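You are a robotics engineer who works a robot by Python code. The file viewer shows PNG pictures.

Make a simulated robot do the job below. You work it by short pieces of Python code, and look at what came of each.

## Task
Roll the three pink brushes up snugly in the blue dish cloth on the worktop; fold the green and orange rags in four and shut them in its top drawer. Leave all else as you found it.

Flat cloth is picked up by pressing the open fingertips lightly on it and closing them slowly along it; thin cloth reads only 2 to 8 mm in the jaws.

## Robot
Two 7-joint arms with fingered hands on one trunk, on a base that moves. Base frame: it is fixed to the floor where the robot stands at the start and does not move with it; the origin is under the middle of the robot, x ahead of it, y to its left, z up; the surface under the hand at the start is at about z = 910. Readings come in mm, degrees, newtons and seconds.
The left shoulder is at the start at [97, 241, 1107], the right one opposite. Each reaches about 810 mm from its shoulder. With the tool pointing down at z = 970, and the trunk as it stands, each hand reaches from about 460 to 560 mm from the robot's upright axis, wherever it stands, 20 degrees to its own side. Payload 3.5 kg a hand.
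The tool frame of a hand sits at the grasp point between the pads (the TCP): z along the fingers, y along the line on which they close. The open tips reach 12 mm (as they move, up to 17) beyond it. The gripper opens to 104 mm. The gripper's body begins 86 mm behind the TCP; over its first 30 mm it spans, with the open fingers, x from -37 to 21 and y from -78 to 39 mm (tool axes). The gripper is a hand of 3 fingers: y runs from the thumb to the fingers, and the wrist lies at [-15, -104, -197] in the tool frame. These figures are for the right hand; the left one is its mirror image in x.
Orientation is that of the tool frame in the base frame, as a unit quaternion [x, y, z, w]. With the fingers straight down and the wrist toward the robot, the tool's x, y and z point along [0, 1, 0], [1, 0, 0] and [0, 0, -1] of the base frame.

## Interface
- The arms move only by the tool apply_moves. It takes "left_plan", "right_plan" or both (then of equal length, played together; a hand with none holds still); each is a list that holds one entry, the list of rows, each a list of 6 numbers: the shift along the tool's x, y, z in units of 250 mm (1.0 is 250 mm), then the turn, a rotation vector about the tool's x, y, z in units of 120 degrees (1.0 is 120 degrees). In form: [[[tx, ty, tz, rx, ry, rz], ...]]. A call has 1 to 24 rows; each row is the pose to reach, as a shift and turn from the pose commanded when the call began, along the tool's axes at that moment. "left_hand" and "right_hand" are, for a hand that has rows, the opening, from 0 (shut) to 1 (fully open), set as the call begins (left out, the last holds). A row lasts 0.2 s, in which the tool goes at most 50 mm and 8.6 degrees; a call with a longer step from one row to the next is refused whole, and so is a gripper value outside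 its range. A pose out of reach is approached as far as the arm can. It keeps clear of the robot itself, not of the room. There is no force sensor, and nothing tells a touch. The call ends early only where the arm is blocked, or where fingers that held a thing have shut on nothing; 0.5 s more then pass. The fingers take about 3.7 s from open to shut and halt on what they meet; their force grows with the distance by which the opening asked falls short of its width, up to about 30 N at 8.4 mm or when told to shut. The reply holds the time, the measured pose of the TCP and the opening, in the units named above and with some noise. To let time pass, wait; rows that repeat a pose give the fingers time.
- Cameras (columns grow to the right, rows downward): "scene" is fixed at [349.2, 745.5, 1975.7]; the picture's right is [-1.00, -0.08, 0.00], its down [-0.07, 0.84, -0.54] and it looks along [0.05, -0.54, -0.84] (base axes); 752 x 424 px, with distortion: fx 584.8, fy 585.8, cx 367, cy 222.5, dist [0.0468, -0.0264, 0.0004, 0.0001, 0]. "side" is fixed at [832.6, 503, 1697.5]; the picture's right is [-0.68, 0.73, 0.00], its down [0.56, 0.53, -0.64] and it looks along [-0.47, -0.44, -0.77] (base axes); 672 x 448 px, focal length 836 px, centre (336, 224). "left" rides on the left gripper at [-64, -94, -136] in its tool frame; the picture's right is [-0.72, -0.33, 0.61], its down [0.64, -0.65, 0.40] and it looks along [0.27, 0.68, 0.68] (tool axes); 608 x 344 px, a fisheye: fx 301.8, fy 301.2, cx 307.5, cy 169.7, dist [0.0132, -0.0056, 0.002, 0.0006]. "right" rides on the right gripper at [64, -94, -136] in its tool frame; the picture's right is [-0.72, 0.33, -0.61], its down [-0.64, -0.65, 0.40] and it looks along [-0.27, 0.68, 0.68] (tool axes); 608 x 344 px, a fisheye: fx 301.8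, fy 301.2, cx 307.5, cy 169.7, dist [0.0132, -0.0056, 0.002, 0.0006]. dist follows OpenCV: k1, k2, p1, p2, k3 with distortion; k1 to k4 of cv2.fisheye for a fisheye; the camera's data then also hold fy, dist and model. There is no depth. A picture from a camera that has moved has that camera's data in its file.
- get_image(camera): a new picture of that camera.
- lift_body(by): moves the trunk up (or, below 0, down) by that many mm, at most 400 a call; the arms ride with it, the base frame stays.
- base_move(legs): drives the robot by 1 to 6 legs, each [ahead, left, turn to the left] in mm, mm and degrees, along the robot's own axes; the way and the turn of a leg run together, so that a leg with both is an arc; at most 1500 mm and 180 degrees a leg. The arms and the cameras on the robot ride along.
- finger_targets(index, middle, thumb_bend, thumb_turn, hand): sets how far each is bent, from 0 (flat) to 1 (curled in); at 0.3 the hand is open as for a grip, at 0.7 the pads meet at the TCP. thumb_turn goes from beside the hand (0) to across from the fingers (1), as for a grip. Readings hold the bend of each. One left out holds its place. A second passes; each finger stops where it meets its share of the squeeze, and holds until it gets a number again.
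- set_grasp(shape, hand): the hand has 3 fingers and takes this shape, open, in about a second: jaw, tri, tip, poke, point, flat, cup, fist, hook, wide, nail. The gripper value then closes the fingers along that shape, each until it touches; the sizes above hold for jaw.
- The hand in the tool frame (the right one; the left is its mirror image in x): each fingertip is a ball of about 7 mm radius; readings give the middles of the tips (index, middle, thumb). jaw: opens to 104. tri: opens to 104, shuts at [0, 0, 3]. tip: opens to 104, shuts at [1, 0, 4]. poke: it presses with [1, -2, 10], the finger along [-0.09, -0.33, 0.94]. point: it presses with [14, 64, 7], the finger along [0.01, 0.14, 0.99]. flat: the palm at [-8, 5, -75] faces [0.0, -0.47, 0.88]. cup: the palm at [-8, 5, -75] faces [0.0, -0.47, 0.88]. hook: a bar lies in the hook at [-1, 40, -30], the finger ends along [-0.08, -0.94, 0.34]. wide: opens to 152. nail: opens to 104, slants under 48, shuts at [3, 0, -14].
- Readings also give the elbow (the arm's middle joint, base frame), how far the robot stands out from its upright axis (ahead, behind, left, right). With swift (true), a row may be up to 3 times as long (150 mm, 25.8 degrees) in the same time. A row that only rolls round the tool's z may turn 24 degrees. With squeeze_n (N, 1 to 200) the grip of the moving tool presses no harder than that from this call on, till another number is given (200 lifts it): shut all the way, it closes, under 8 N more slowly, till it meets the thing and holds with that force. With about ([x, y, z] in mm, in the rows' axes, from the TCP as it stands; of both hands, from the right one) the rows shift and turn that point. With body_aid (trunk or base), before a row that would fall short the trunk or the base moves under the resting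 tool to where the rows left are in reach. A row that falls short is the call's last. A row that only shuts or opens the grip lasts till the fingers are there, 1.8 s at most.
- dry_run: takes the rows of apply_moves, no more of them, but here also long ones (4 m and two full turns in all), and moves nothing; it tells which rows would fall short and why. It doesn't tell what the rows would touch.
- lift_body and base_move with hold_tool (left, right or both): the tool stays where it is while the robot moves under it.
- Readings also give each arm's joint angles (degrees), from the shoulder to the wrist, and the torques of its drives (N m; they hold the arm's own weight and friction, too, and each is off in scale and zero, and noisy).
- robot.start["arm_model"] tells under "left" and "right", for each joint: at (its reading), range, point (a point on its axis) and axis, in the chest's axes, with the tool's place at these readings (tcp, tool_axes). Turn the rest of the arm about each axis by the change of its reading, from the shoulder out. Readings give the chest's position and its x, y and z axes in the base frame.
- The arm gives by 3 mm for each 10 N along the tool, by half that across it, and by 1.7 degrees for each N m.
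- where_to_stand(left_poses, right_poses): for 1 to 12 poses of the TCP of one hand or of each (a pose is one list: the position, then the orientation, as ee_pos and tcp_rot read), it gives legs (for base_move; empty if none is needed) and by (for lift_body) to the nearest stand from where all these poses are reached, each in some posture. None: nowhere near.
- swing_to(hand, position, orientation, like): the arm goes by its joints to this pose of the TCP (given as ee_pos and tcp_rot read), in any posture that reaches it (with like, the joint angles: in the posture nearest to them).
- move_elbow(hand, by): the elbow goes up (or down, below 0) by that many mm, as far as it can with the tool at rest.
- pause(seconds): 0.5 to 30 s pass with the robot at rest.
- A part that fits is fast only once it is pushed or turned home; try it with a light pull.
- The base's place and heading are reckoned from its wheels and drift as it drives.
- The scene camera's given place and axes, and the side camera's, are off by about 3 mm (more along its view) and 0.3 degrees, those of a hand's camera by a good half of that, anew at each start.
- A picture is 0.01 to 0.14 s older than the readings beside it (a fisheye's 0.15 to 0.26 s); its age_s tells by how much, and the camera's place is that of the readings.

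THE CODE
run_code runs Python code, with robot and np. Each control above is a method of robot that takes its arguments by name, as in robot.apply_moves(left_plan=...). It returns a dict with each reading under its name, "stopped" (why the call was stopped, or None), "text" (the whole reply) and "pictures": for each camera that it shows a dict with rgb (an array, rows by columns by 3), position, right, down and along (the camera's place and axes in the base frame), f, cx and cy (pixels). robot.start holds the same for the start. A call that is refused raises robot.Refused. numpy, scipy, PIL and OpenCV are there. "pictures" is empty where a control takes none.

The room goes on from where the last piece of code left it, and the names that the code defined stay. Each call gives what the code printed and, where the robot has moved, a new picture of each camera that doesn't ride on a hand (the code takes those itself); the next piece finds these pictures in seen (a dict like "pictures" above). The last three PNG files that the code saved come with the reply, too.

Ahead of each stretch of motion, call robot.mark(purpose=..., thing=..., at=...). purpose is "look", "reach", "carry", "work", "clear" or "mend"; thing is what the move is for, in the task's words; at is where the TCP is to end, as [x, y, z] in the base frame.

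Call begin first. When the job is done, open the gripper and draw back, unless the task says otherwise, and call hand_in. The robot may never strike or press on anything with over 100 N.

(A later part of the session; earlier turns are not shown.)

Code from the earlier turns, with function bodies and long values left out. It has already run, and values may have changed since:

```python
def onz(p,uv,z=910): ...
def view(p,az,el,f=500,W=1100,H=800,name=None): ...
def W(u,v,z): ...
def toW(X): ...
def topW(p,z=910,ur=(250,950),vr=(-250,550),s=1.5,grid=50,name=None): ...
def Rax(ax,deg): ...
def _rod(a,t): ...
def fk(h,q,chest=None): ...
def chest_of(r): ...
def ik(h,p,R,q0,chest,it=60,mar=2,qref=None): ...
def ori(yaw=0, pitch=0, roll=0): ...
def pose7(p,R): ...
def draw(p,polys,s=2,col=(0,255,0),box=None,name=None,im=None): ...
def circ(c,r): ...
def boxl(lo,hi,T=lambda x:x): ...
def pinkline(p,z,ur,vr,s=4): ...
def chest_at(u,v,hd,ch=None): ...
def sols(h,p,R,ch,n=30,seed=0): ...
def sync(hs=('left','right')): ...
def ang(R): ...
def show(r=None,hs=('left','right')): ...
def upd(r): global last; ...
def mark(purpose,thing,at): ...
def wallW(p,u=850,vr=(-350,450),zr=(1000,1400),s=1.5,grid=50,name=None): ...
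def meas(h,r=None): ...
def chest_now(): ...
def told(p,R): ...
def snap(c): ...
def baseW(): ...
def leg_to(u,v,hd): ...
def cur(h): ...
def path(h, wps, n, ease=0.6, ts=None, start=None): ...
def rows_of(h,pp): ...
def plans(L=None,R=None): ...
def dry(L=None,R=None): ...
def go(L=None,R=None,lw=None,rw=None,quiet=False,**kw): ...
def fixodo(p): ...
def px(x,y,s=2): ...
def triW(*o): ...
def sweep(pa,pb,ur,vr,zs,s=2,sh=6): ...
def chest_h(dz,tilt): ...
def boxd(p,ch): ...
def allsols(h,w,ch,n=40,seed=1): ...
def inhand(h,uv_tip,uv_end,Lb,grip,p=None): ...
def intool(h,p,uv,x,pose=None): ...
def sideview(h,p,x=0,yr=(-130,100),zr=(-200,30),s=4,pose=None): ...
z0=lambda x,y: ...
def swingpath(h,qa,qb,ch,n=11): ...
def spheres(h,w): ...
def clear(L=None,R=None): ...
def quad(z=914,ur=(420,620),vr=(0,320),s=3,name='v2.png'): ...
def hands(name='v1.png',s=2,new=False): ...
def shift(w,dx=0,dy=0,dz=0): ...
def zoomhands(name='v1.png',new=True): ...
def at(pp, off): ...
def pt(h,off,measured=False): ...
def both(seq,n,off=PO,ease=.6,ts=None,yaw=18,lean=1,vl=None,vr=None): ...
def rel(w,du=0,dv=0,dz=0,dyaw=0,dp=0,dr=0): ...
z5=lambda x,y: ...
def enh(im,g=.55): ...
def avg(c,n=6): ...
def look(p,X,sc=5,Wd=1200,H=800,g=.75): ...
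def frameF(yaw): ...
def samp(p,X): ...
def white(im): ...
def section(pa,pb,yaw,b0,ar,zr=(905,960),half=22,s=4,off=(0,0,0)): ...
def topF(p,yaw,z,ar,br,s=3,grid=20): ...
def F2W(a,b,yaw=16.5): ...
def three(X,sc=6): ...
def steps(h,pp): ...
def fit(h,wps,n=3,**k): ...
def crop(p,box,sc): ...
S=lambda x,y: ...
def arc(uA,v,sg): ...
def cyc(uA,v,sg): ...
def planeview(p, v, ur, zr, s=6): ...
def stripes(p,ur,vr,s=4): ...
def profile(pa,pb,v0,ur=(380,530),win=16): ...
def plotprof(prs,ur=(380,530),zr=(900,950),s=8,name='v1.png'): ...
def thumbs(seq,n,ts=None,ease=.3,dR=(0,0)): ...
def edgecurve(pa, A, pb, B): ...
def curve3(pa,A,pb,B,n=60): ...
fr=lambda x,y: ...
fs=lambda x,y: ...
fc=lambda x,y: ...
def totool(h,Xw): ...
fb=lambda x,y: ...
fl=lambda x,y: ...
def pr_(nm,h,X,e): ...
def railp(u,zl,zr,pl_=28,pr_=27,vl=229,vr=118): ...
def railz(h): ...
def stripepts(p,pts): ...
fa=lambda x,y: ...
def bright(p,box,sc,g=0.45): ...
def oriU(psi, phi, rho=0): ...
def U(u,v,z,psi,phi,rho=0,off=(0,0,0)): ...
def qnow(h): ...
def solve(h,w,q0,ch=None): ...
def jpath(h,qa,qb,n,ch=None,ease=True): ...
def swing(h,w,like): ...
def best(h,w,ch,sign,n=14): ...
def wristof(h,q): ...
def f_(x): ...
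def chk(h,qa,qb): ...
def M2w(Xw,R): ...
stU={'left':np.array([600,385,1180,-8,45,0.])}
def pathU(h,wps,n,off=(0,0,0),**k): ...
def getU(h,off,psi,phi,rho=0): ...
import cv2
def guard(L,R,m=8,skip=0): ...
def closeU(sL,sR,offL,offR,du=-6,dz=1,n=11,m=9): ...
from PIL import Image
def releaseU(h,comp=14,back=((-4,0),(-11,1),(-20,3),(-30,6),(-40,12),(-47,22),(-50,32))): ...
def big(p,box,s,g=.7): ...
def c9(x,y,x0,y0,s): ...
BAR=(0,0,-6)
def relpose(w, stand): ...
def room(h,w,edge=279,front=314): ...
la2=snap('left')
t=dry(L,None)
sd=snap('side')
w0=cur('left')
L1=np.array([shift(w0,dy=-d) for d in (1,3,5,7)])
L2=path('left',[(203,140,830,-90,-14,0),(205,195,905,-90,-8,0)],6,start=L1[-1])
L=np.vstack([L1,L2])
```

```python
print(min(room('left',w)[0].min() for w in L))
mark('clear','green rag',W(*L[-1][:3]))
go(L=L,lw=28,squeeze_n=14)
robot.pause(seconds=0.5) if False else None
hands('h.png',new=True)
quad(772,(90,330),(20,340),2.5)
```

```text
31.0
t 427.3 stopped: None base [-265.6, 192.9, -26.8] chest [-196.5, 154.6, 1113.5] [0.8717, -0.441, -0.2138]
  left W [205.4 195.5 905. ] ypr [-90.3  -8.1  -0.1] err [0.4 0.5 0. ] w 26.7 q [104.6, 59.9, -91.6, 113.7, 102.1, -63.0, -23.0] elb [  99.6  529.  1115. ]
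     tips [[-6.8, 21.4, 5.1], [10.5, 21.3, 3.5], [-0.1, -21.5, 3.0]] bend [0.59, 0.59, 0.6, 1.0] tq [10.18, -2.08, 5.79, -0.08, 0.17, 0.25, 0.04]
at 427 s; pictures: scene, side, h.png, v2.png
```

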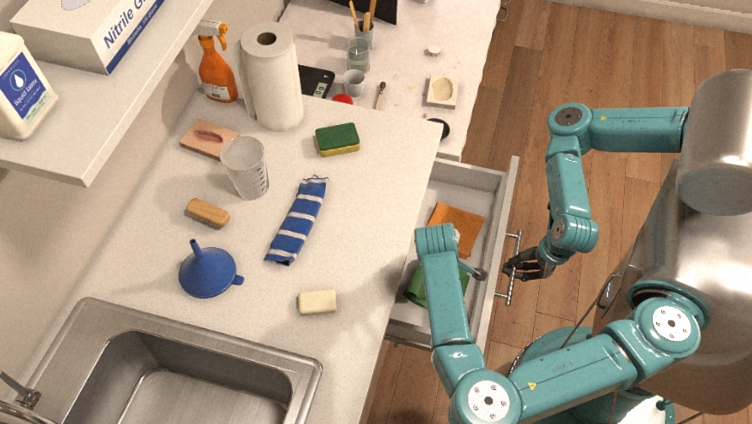

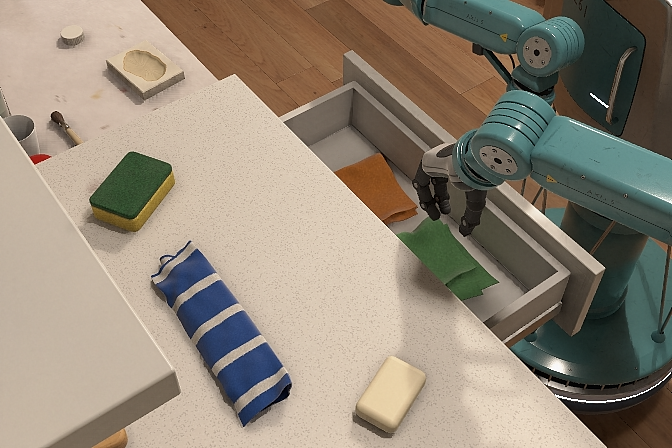

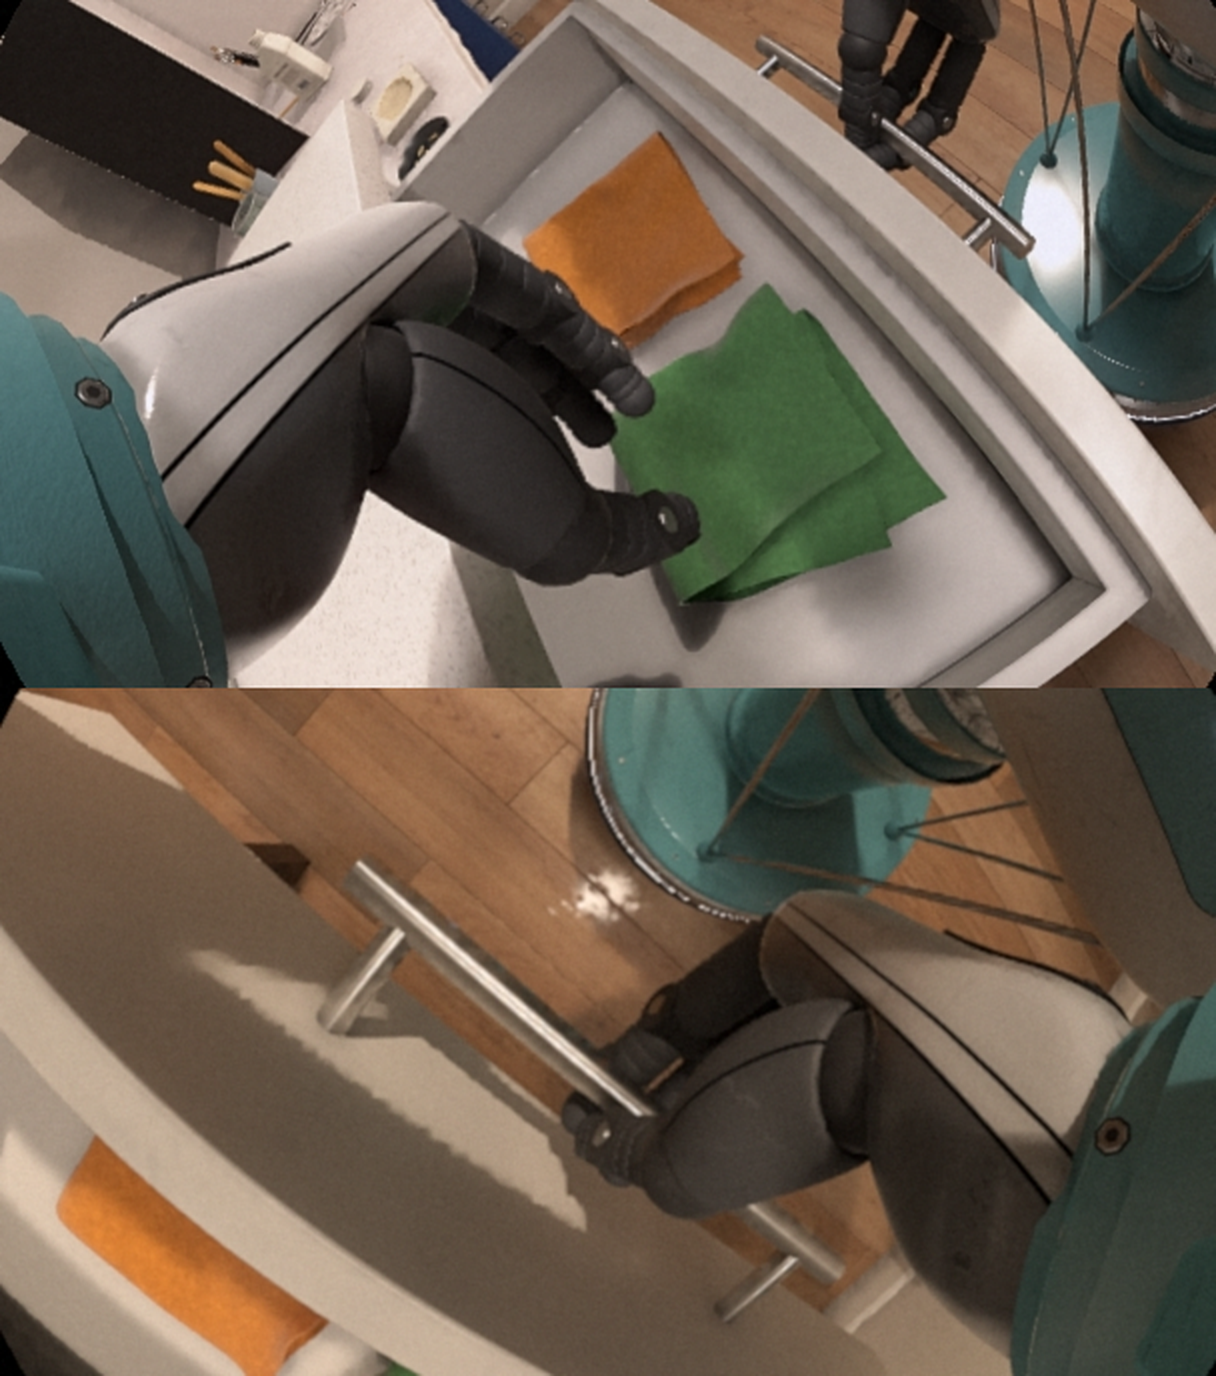

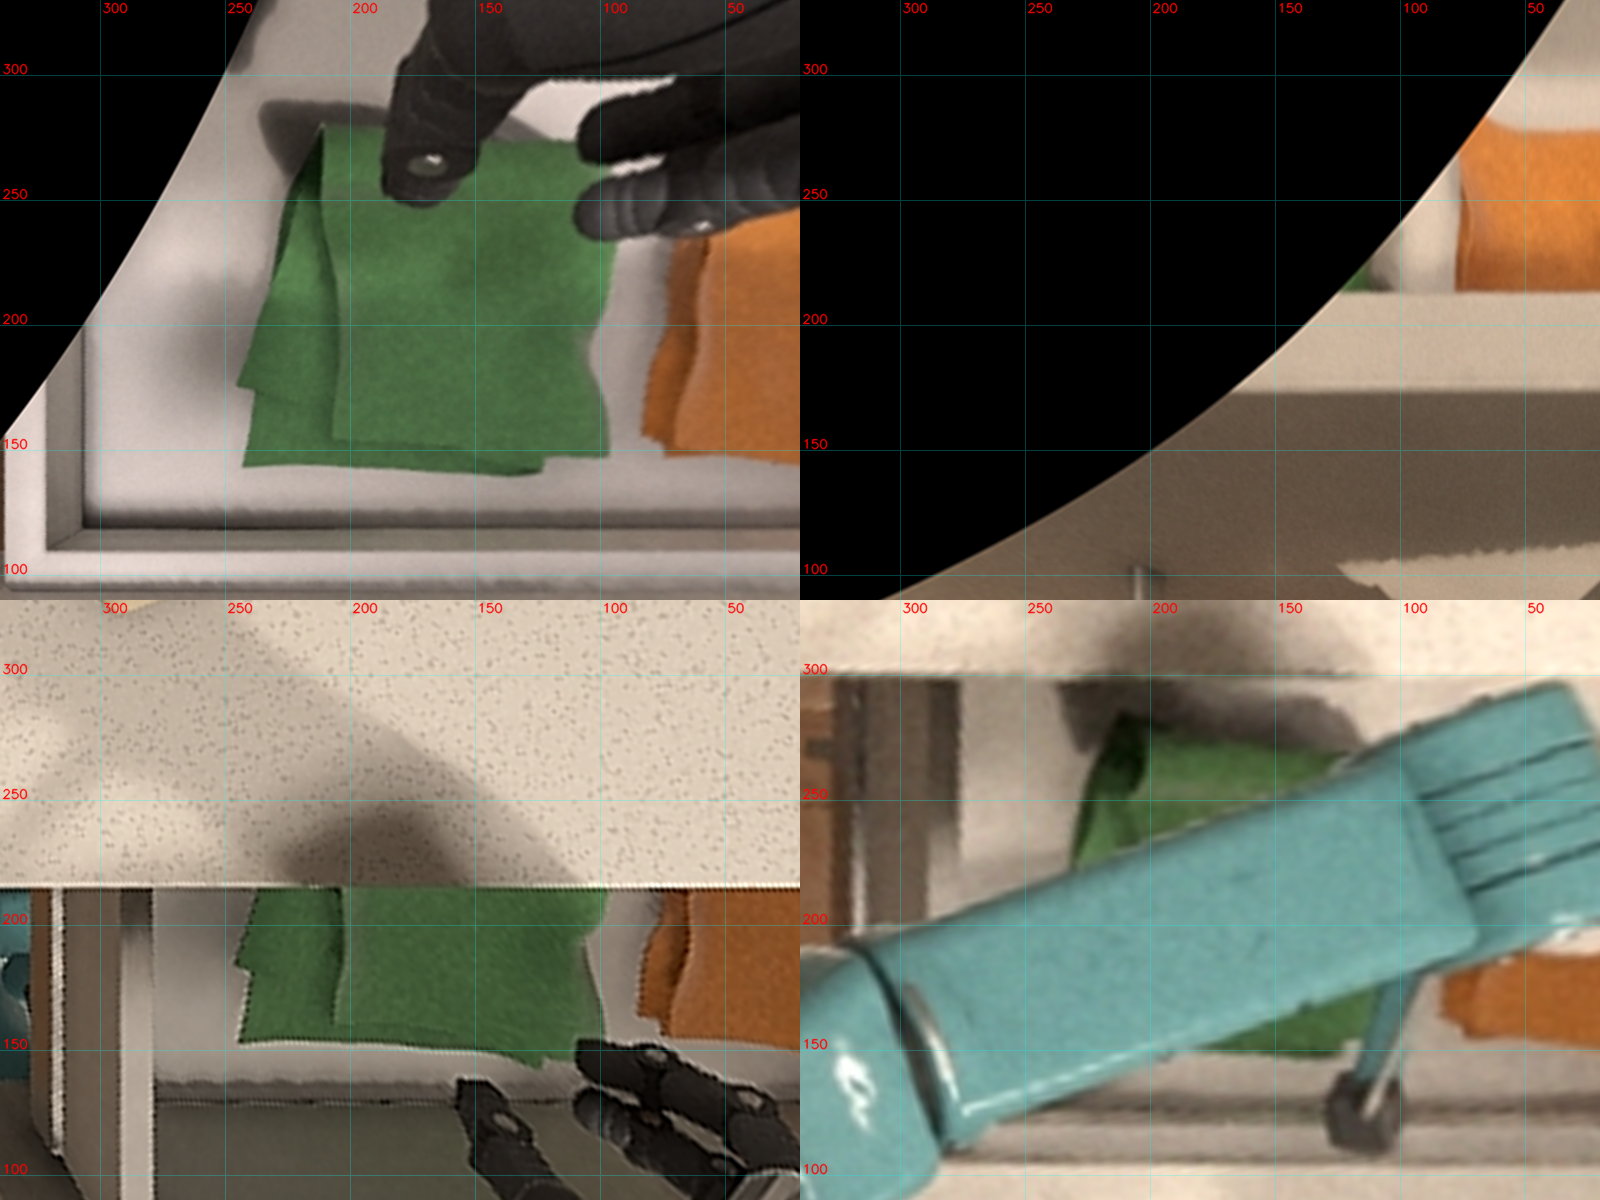

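```python
a=avg('left',12); b=avg('scene',12); c=avg('side',12)
def enh(img,box,s,lo=None):
    im=img['rgb'][box[1]:box[3],box[0]:box[2]].astype(np.float32)
    im=cv2.resize(im,None,fx=s,fy=s,interpolation=cv2.INTER_CUBIC)
    return np.clip(255*(np.clip(im,0,255)/170)**0.8,0,255).astype(np.uint8)
import cv2
Image.fromarray(enh(a,(290,120,490,330),6)).save('a.png')
Image.fromarray(np.hstack([enh(b,(395,245,485,325),9),enh(c,(390,205,510,312),6.7)[:720].repeat(1,0) if False else cv2.resize(enh(c,(390,205,510,312),7),(808,720))])).save('b.png')
```

```text
at 427 s; pictures: a.png, b.png
```

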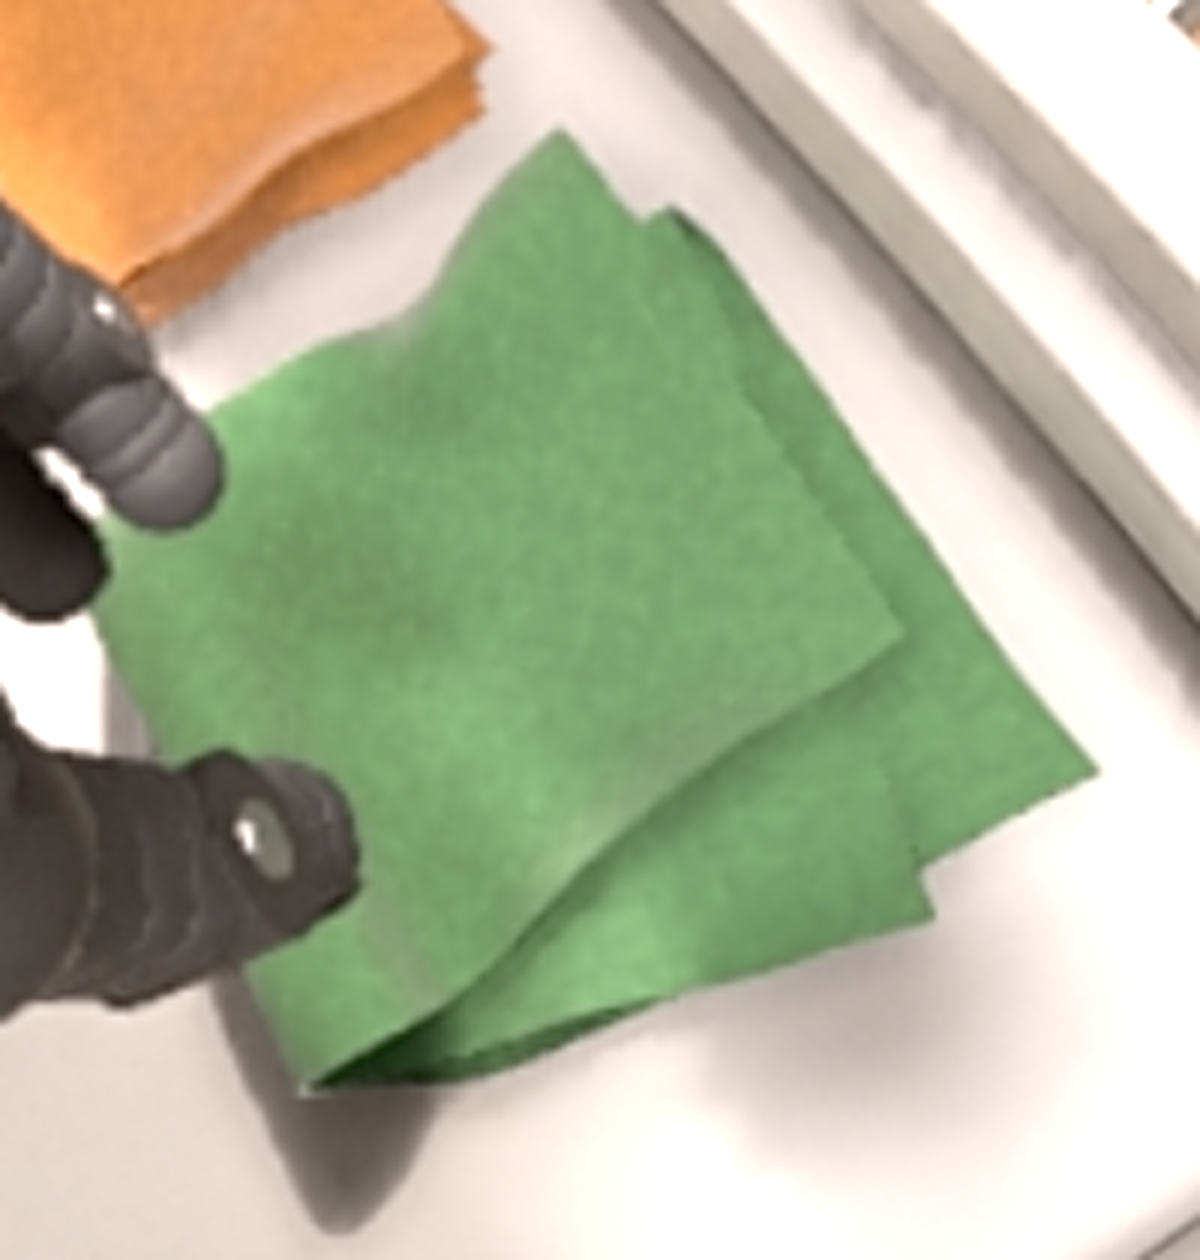

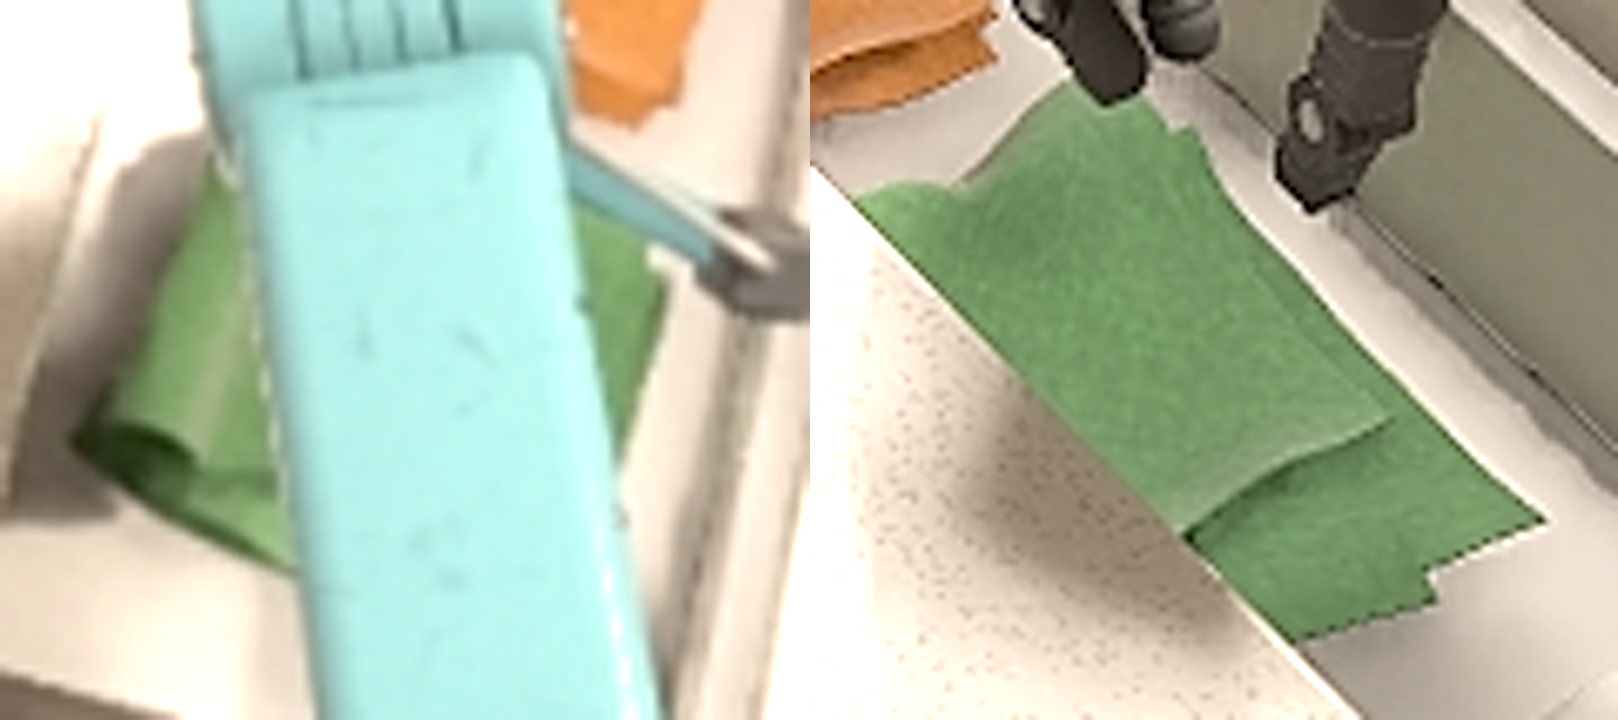

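```python
A=lambda x,y:(290+(x+.5)/6-.5,120+(y+.5)/6-.5)
B=lambda x,y:(395+(x+.5)/9-.5,245+(y+.5)/9-.5)
C=lambda x,y:(390+(x-810+.5)/808*120-.5,205+(y+.5)/720*107-.5)
print(toW(a['position']))
for n,pa,pc in (('top corner',(903,632),(1393,415)),('bottom corner',(1100,772),(1547,520)),('inner corner',(935,915),(1437,600)),('bottom spine',(672,205),(1190,128)),('notch',(400,325),(955,188)),('orange c',(492,45),(998,15)),('orange c2',(483,110),(997,60))):
    try: print(n,triW((a,*A(*pa)),(c,*C(*pc))), toW(onz(a,*A(*pa),772)), toW(onz(c,*C(*pc),772)))
    except Exception as e: print(n,e)
```

```text
[ 141.4  269.9 1052.4]
top corner too many values to unpack (expected 2)
bottom corner too many values to unpack (expected 2)
inner corner too many values to unpack (expected 2)
bottom spine too many values to unpack (expected 2)
notch too many values to unpack (expected 2)
orange c too many values to unpack (expected 2)
orange c2 too many values to unpack (expected 2)
at 427 s; pictures: none, as the robot has not moved
```

```python
for n,pa,pc in (('top corner',(903,632),(1393,415)),('bottom corner',(1100,772),(1547,520)),('inner corner',(935,915),(1437,600)),('bottom spine',(672,205),(1190,128)),('notch',(400,325),(955,188)),('orange c',(492,45),(998,15)),('orange c2',(483,110),(997,60))):
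    print(n,triW((a,A(*pa)),(c,C(*pc))), toW(onz(a,A(*pa),772)), toW(onz(c,C(*pc),772)))
for n,pa,pb in (('apex',(300,1088),(72,440)),('orange c2',(483,110),(637,128)),('orange c',(492,45),(676,100))):
    print(n,triW((a,A(*pa)),(b,B(*pb))), toW(onz(a,A(*pa),772)), toW(onz(b,B(*pb),772)))
# shadow of apex
print('shadow',toW(onz(a,A(345,1235),769)))
for z in (780,790,800,810): print(z,toW(onz(a,A(300,1088),z)),toW(onz(b,B(72,440),z)))
Image.fromarray(topW(a,773,(120,310),(70,270),6,25)).save('a.png')
```

```text
top corner (array([155.2, 204.1, 765. ]), [1.0, 1.0]) [154.6 206.6 772. ] [159.7 206.5 772. ]
bottom corner (array([144. , 240.3, 759.2]), [1.6, 1.6]) [143.2 242.9 772. ] [152.5 244.5 772. ]
inner corner (array([177.2, 242.8, 761.7]), [1.4, 1.4]) [175.4 245.  772. ] [183.8 246.  772. ]
bottom spine (array([140.9, 122. , 768.7]), [0.2, 0.2]) [140.9 123.4 772. ] [143. 124. 772.]
notch (array([192.7, 105.4, 769.8]), [0.4, 0.4]) [192.3 106.1 772. ] [194.  107.2 772. ]
orange c (array([147.2,  65.7, 759.2]), [1.3, 1.3]) [146.9  73.2 772. ] [155.7  75.2 772. ]
orange c2 (array([156.6,  76.6, 760.5]), [1.2, 1.2]) [156.   82.8 772. ] [164.1  85.  772. ]
apex (array([284.1, 208. , 765.3]), [0.9, 0.9]) [280.1 210.2 772. ] [284.1 210.4 772. ]
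orange c2 (array([160.1,  48.3, 717.1]), [2.2, 2.2]) [156.   82.8 772. ] [163.3  83.  772. ]
orange c (array([150.3,  36.6, 716.8]), [3.0, 3.0]) [146.9  73.2 772. ] [155.   71.9 772. ]
shadow [287.1 236.1 769. ]
780 [276.1 211.9 780. ] [283.5 214.3 780. ]
790 [271.2 214.1 790. ] [282.8 219.2 790. ]
800 [266.2 216.2 800. ] [282.2 224.  800. ]
810 [261.3 218.3 810. ] [281.5 228.9 810. ]
at 427 s; pictures: a.png
```

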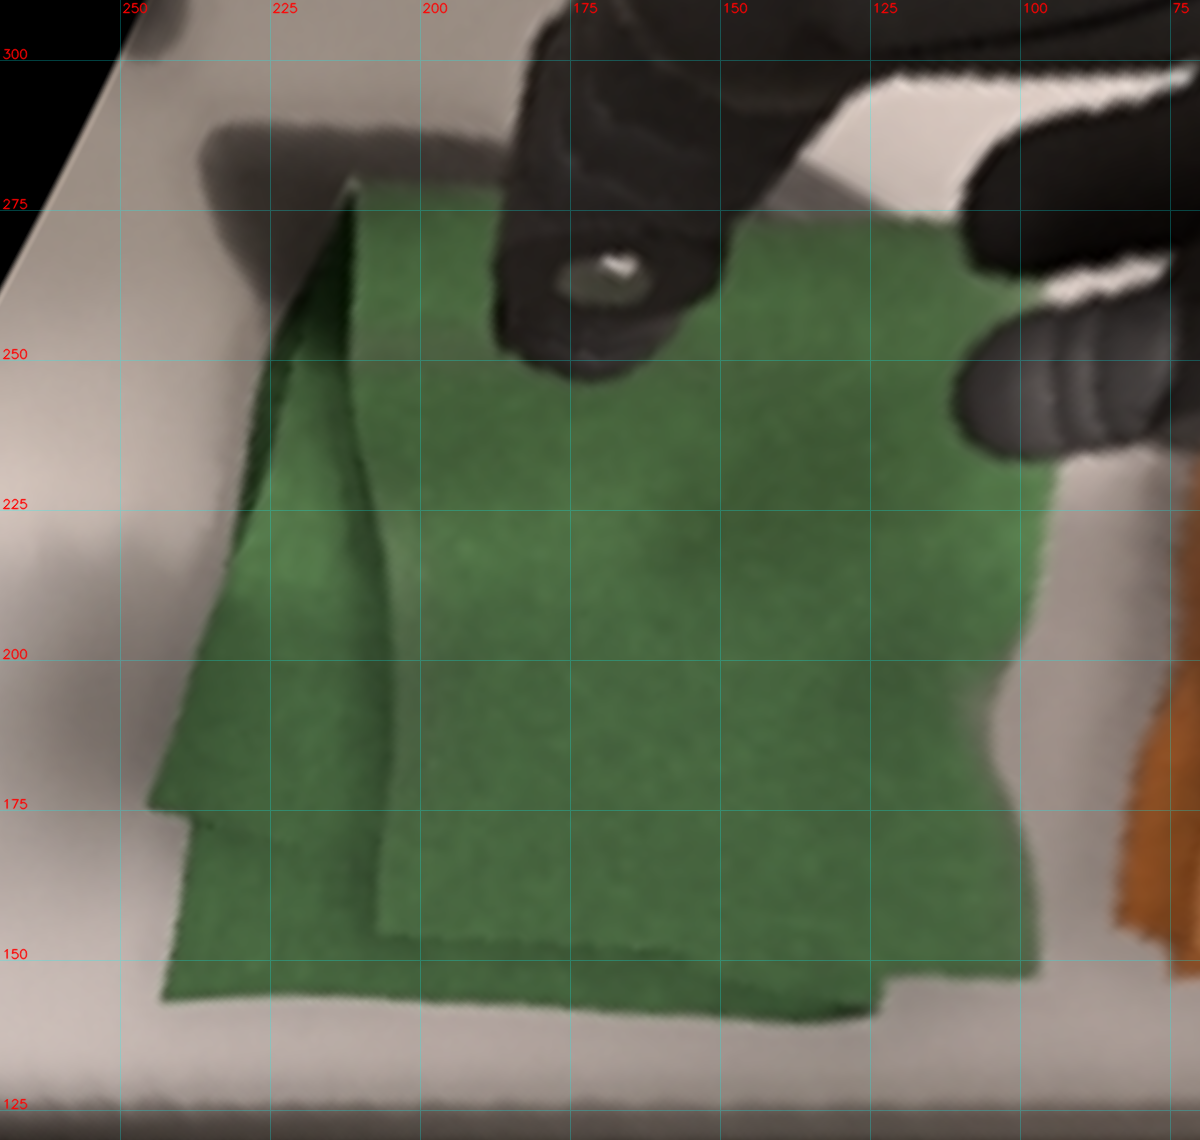

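```python
S=robot.start['pictures']; print(S.keys())
ims=[topW(S[c],912,(250,700),(-250,450),1.3,50) for c in ('scene','side')]
Image.fromarray(np.vstack(ims)).save('a.png')
import os,glob,time
print([(f,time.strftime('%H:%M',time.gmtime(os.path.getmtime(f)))) for f in glob.glob('*.png')])
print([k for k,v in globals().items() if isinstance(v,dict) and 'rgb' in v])
```

```text
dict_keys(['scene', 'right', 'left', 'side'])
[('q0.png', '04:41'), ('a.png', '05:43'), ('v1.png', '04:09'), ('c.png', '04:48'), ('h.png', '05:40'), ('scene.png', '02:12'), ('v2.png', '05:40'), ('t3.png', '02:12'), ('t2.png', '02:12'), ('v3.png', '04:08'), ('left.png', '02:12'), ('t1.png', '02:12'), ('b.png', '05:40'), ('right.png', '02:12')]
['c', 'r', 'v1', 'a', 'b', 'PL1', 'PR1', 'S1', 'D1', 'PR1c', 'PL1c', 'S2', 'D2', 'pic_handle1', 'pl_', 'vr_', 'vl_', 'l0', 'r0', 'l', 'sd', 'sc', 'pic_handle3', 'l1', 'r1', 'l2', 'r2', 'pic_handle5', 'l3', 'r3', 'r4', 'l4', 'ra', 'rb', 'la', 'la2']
at 427 s; pictures: a.png
```

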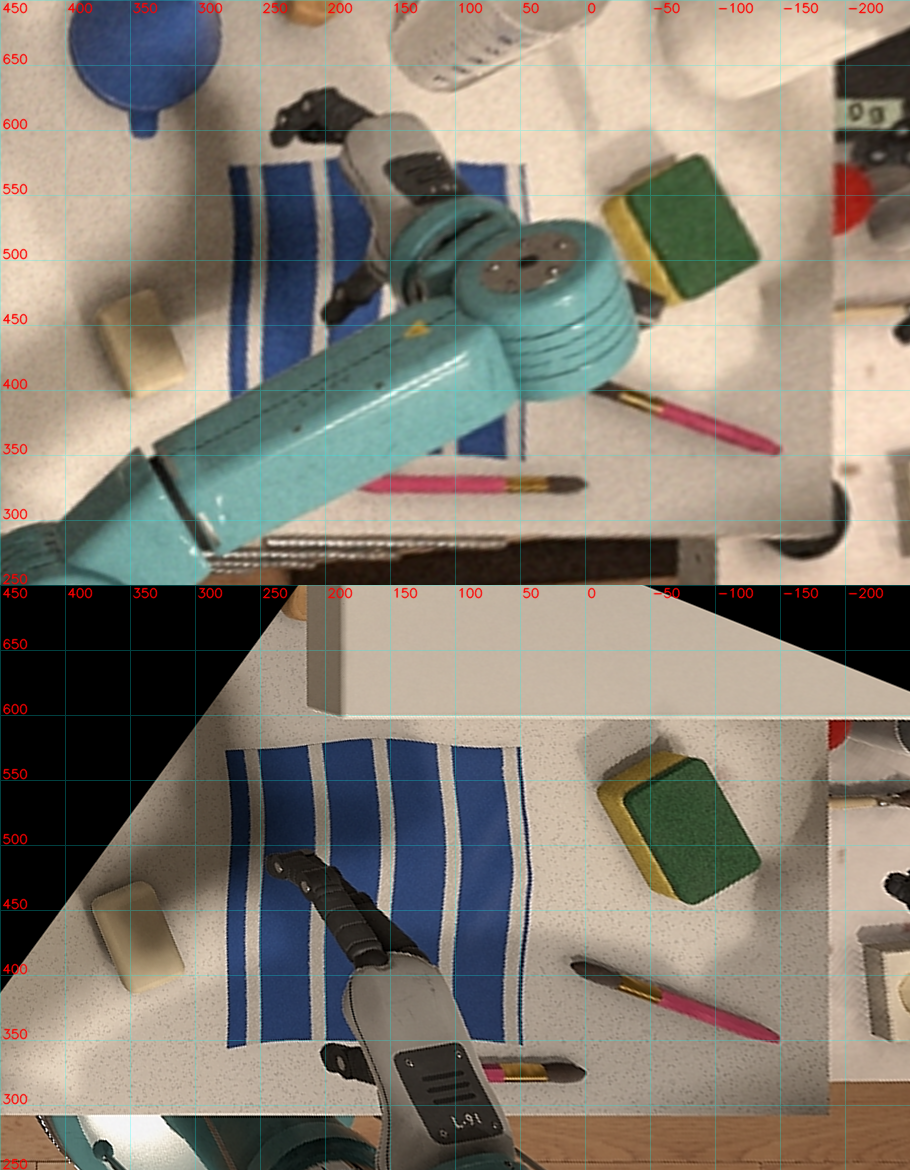

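```python
names=['l3','r3','l4','r4','la','la2','ra','rb']
for n in names: print(n,globals()[n].get('age_s'),toW(globals()[n]['position']))
ims=[globals()[n]['rgb'] for n in names]
Image.fromarray(np.vstack([np.hstack(ims[i:i+2]) for i in range(0,8,2)])).save('a.png')
```

```text
l3 0.239 [ 237.8  225.6 1150.7]
r3 0.227 [  15.3 -308.6 1118.5]
l4 0.222 [ 294.8  116.2 1121.8]
r4 0.21 [166.9  20.6 980.5]
la 0.243 [ 293.9  109.6 1061.9]
la2 0.238 [ 320.8  280.3 1063. ]
ra 0.219 [211.1  28.2 950.5]
rb 0.195 [214.3  28.  949.4]
at 427 s; pictures: a.png
```

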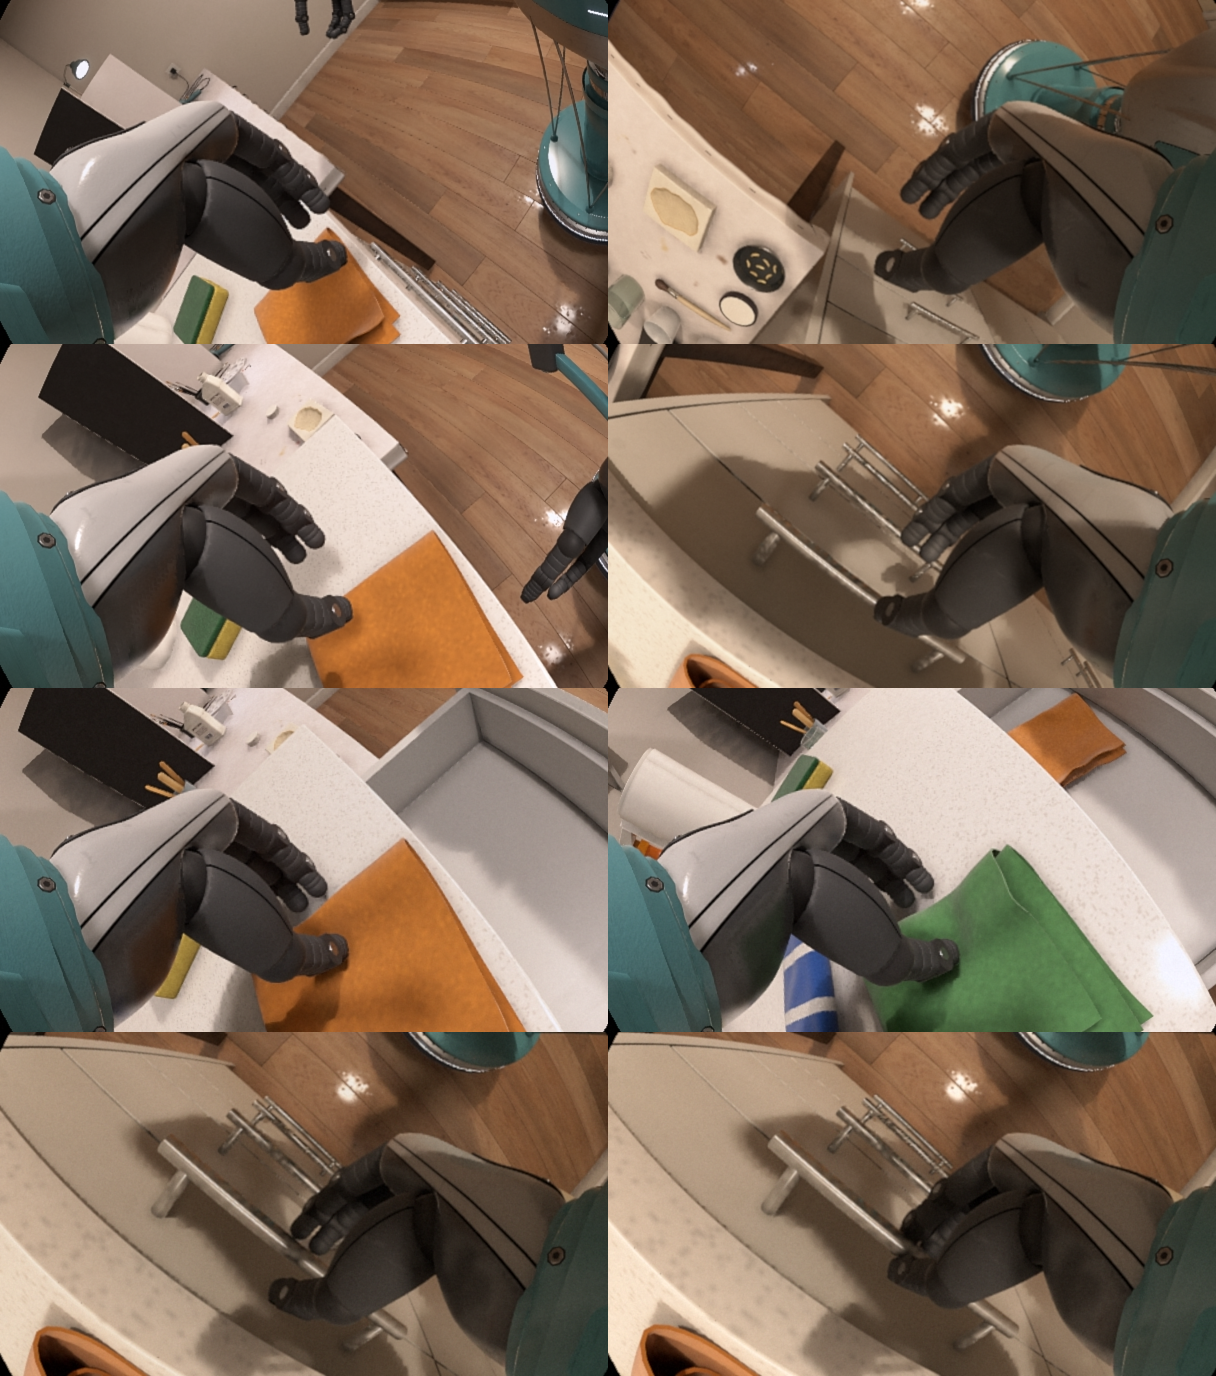

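```python
im=topW(la2,914,(290,480),(130,330),6,25)
Image.fromarray((255*(im/255.)**.7).astype('uint8')).save('a.png')
```

```text
at 427 s; pictures: a.png
```

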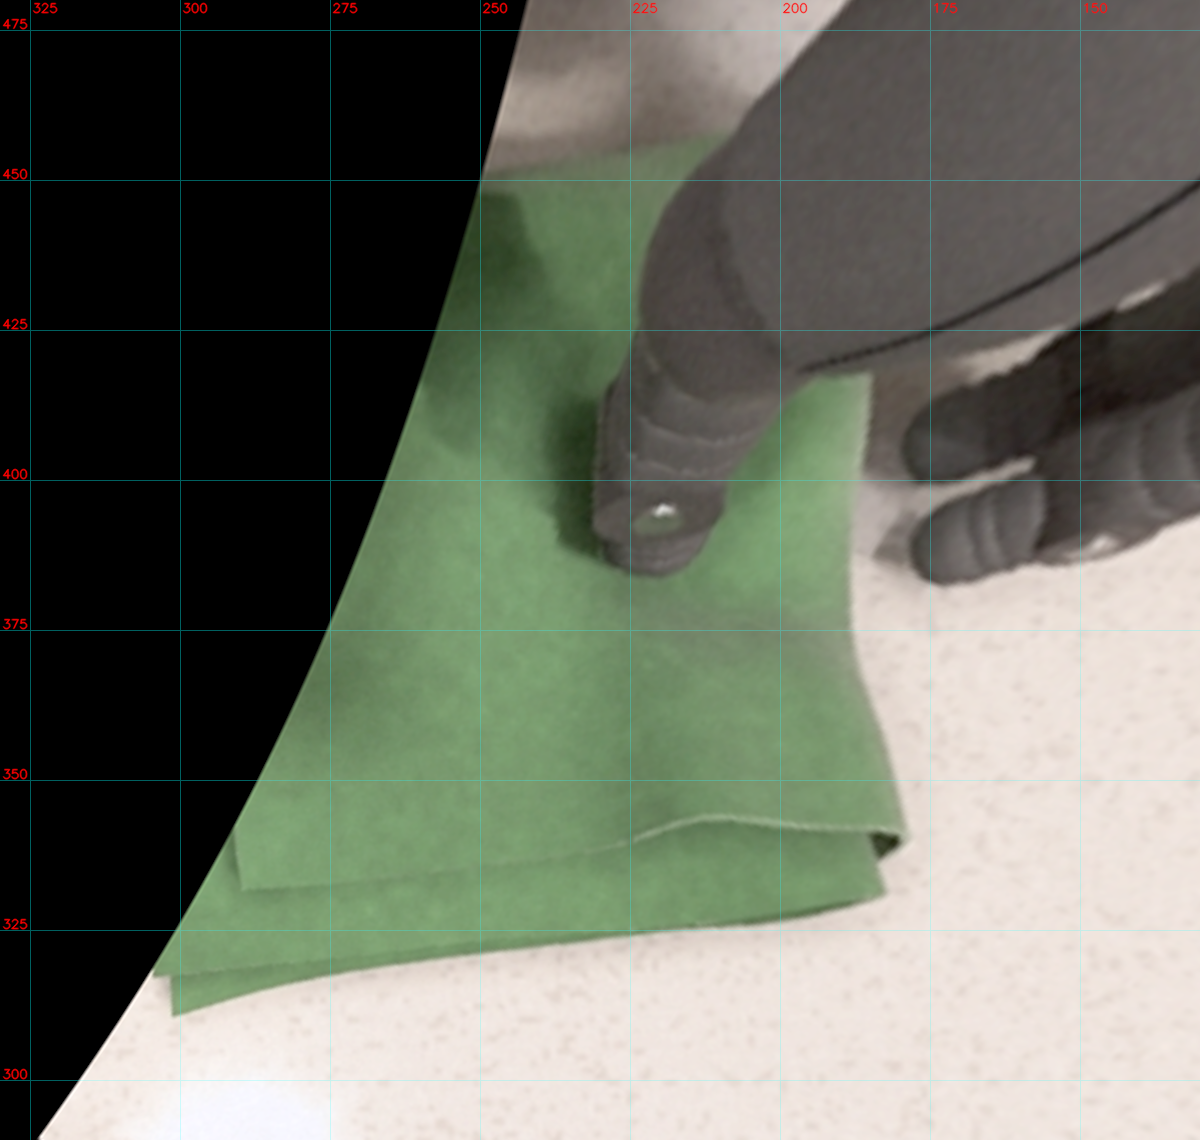

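```python
stU['right']=getU('right',BAR,0,-38); print(stU['right'])
for end in [(110,320,1000,-70,0,0),(90,340,1000,-60,0,0),(130,330,1000,-75,0,0)]:
    L=path('left',[(195,225,955,-88,-6,0),end],8); print(end,steps('left',L),dry(L,None)['text'][:200]); clear(L,None)
pp,R=pathU('right',[(275,92.5,806,0,-28,0)],14,off=BAR)
print(steps('right',R),dry(None,R)['text'][:300])
for w in R[-4:]: print(np.round(w,1),room('right',w,280,315))
```

```text
[ 60.5  92.  805.5   0.  -38.    0. ]
DRY: every row is in reach
left fingertips at the last pose, as now bent (base frame): [[170.0, 278.0, 996.0], [186.0, 281.0, 996.0], [169.0, 322.0, 997.0]]
(110, 320, 1000, -70, 0, 0) (np.float64(31.2884868398702), np.float64(4.621666957696262)) every row is in reach
left fingertips at the last pose, as now bent (base frame): [[170.0, 278.0, 996.0], [186.0, 281.0, 996.0], [169.0, 322.0, 997.0]]
clear {'hands': (149, 0, (9, 7))}
DRY: every row is in reach
left fingertips at the last pose, as now bent (base frame): [[158.0, 301.0, 996.0], [174.0, 307.0, 996.0], [149.0, 344.0, 997.0]]
(90, 340, 1000, -60, 0, 0) (np.float64(35.64566315341731), np.float64(6.8961337715162045)) every row is in reach
left fingertips at the last pose, as now bent (base frame): [[158.0, 301.0, 996.0], [174.0, 307.0, 996.0], [149.0, 344.0, 997.0]]
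clear {'hands': (150, 0, (9, 7))}
DRY: every row is in reach
left fingertips at the last pose, as now bent (base frame): [[189.0, 285.0, 996.0], [206.0, 286.0, 996.0], [192.0, 328.0, 997.0]]
(130, 330, 1000, -75, 0, 0) (np.float64(30.775442746508695), np.float64(3.410568726550669)) every row is in reach
left fingertips at the last pose, as now bent (base frame): [[189.0, 285.0, 996.0], [206.0, 286.0, 996.0], [192.0, 328.0, 997.0]]
clear {'hands': (149, 0, (9, 7))}
DRY: every row is in reach
right fingertips at the last pose, as now bent (base frame): [[295.0, 37.0, 795.0], [300.0, 55.0, 802.0], [296.0, 44.0, 801.0]]
(np.float64(20.50333058022548), np.float64(0.9532770875832474)) every row is in reach
right fingertips at the last pose, as now bent (base frame): [[295.0, 37.0, 795.0], [300.0, 55.0, 802.0], [296.0, 44.0, 801.0]]
[247.8  92.4 803.  180.  -60.5   0. ] (array([ 92., 107., 117.,  88.,  81., 104.,  57.,  41., 114., 102.,  49.,
        85.]), array([ 99.,  99.,  99.,  99.,  99., 132.,  99.,  74., 117.,  84.,  53.,
        60.]))
[261.6  92.5 803.1 180.  -61.1   0. ] (array([ 81.,  95., 106.,  76.,  69.,  91.,  44.,  28., 105.,  95.,  43.,
        81.]), array([ 99.,  99.,  99.,  99.,  99., 118.,  99.,  60., 103.,  70.,  39.,
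        46.]))
[272.5  92.5 803.1 180.  -61.6   0. ] (array([72., 86., 98., 66., 58., 82., 34., 19., 97., 90., 41., 78.]), array([ 99.,  99.,  99.,  99.,  99., 108.,  99.,  50.,  92.,  59.,  28.,
        35.]))
[280.3  92.5 803.2 180.  -62.    0. ] (array([66., 80., 92., 59., 51., 75., 27., 13., 93., 88., 41., 77.]), array([ 99.,  99.,  99.,  99.,  99., 100.,  99.,  43.,  84.,  51.,  21.,
        27.]))
at 427 s; pictures: scene, side
```

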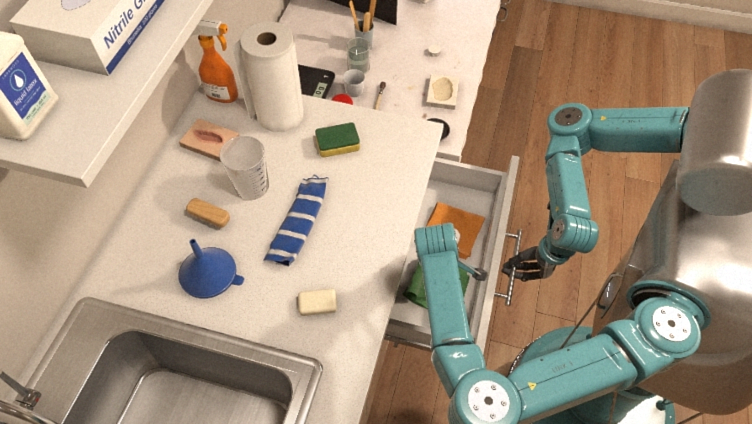

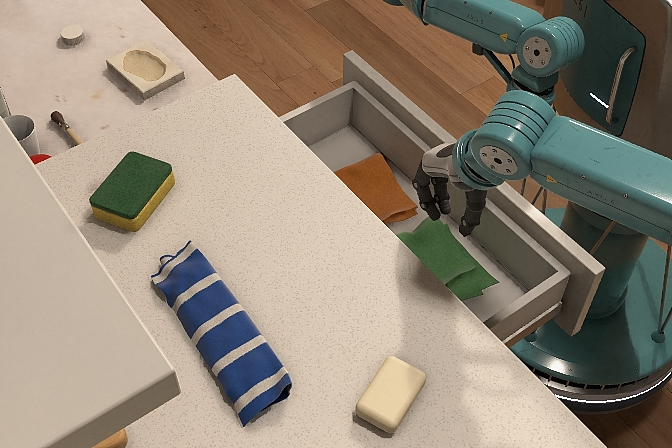

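```python
for phi in (-28,-24,-20):
    pp,R=pathU('right',[(291,92.5,806,0,phi,0)],14,off=BAR)
    print(phi,room('right',R[-1],280,315), dry(None,R)['text'][:160])
L=path('left',[(195,225,955,-88,-6,0),(110,325,1000,-70,0,0)],8)
pp,R=pathU('right',[(278,92.5,806,0,-24,0)],14,off=BAR)
LL=np.vstack([L,np.repeat(L[-1:],8,0)]); RR=np.vstack([np.repeat([cur('right')],2,0),R])
clear(LL,RR); print(dry(LL,RR)['text'][:300])
```

```text
DRY: every row is in reach
right fingertips at the last pose, as now bent (base frame): [[311.0, 34.0, 795.0], [316.0, 52.0, 802.0], [311.0, 41.0, 801.0]]
-28 (array([52., 66., 79., 44., 35., 61., 11.,  2., 84., 84., 41., 77.]), array([99., 99., 99., 99., 99., 84., 99., 27., 68., 35.,  5., 11.])) every row is in reach
right fingertips at the last pose, as now bent (base frame): [[311.0, 34.0, 795.0], [316.0, 52.0, 802.0], [311.0, 41.0, 801.0]]
DRY: every row is in reach
right fingertips at the last pose, as now bent (base frame): [[312.0, 34.0, 795.0], [316.0, 52.0, 802.0], [312.0, 41.0, 801.0]]
-24 (array([58., 72., 84., 51., 41., 66., 17.,  5., 87., 86., 41., 77.]), array([99., 99., 99., 99., 99., 86., 99., 31., 67., 33.,  6., 10.])) every row is in reach
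right fingertips at the last pose, as now bent (base frame): [[312.0, 34.0, 795.0], [316.0, 52.0, 802.0], [312.0, 41.0, 801.0]]
DRY: every row is in reach
right fingertips at the last pose, as now bent (base frame): [[313.0, 34.0, 796.0], [316.0, 52.0, 803.0], [312.0, 41.0, 802.0]]
-20 (array([64., 78., 90., 58., 46., 71., 22.,  9., 90., 87., 40., 77.]), array([99., 99., 99., 99., 81., 87., 99., 35., 66., 31.,  8.,  8.])) every row is in reach
right fingertips at the last pose, as now bent (base frame): [[313.0, 34.0, 796.0], [316.0, 52.0, 803.0], [312.0, 41.0, 802.0]]
clear {'r-top': (19, 15, 7), 'hands': (116, 12, (9, 2))}
DRY: every row is in reach
left fingertips at the last pose, as now bent (base frame): [[171.0, 283.0, 996.0], [187.0, 286.0, 996.0], [170.0, 327.0, 997.0]]
right fingertips at the last pose, as now bent (base frame): [[299.0, 37.0, 795.0], [304.0, 54.0, 802.0], [299.0, 44.0, 801.0]]
every row is in reach
left fingertips at the last pose, as now bent (base frame): [[171.0, 283.0, 996.0], [187.0, 286.0, 996.0], [170.0, 327.0, 997.0]]
right fingertips at the last pose, as now bent (base frame): [[299.0, 37.0, 795.0], [304.0, 54.0, 802.0], [299.0, 44.0, 801.0]]
at 427 s; pictures: scene, side
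```

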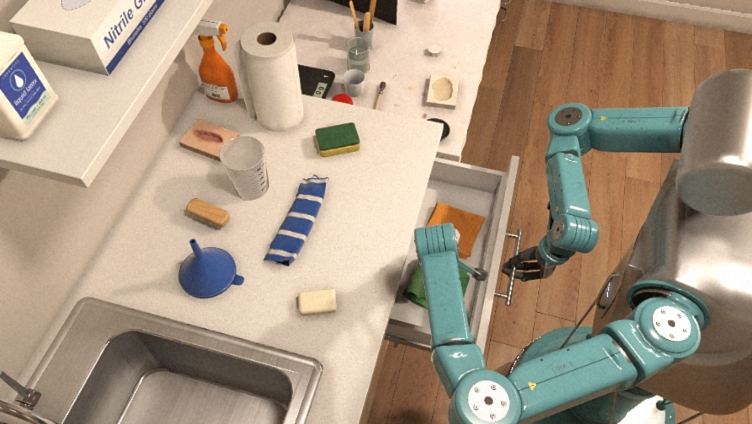

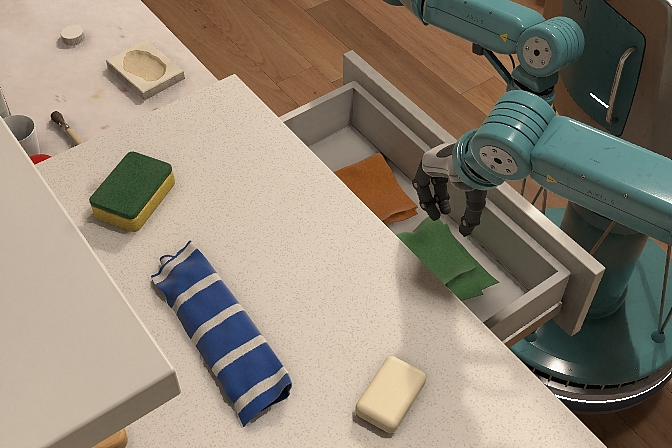

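```python
L=path('left',[(195,228,958,-88,-6,0),(110,335,1000,-70,0,0)],9)
pp,R=pathU('right',[(276,92.5,806,0,-23,0)],14,off=BAR)
LL=np.vstack([L,np.repeat(L[-1:],7,0)]); RR=np.vstack([np.repeat([cur('right')],2,0),R])
print(steps('left',LL),steps('right',RR)); o=clear(LL,RR); assert o['hands'][0]>80
assert 'every row' in dry(LL,RR)['text']
mark('work','top drawer',W(*RR[-1][:3]))
go(L=LL,R=RR,lw=104); stU['right']=pp[-1]
hands('h.png',new=True)
```

```text
(np.float64(29.659261549155584), np.float64(4.1055422253799465)) (np.float64(20.62152603418041), np.float64(1.4299156313748458))
clear {'r-top': (22, 15, 7), 'hands': (127, 13, (9, 2))}
DRY: every row is in reach
left fingertips at the last pose, as now bent (base frame): [[172.0, 293.0, 996.0], [189.0, 296.0, 996.0], [172.0, 336.0, 997.0]]
right fingertips at the last pose, as now bent (base frame): [[297.0, 37.0, 795.0], [302.0, 54.0, 803.0], [297.0, 44.0, 801.0]]
t 431.0 stopped: None base [-265.6, 192.9, -26.8] chest [-196.2, 154.5, 1112.1] [0.8715, -0.4408, -0.215]
  left W [110.4 334.8 999.7] ypr [-70.    0.1  -0.1] err [ 0.4 -0.2 -0.3] w 98.1 q [117.1, 102.0, -80.9, 137.2, 116.1, -72.4, -16.5] elb [ -87.5  639.9 1103. ]
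     tips [[-6.2, 53.3, 5.1], [10.5, 58.6, 3.8], [-0.4, -59.7, 1.1]] bend [0.33, 0.3, 0.33, 0.97] tq [2.44, -3.77, 4.61, -1.01, 0.2, 0.47, 0.03]
  right W [281.5  92.5 803.6] ypr [179.9 -67.1  -0.3] err [-0.  -0.  -0.1] w 0.0 q [82.5, -7.4, -92.1, 76.0, 42.0, -75.6, -107.0] elb [  15.3 -133.5 1006. ]
     tips [[8.5, 5.5, 4.0], [-11.4, -0.1, 1.8], [0.3, 2.8, -0.9]] bend [0.7, 0.72, 0.75, 1.0] tq [16.6, -2.49, 6.88, 2.37, -1.6, 0.32, -0.23]
at 431 s; pictures: scene, side, h.png
```

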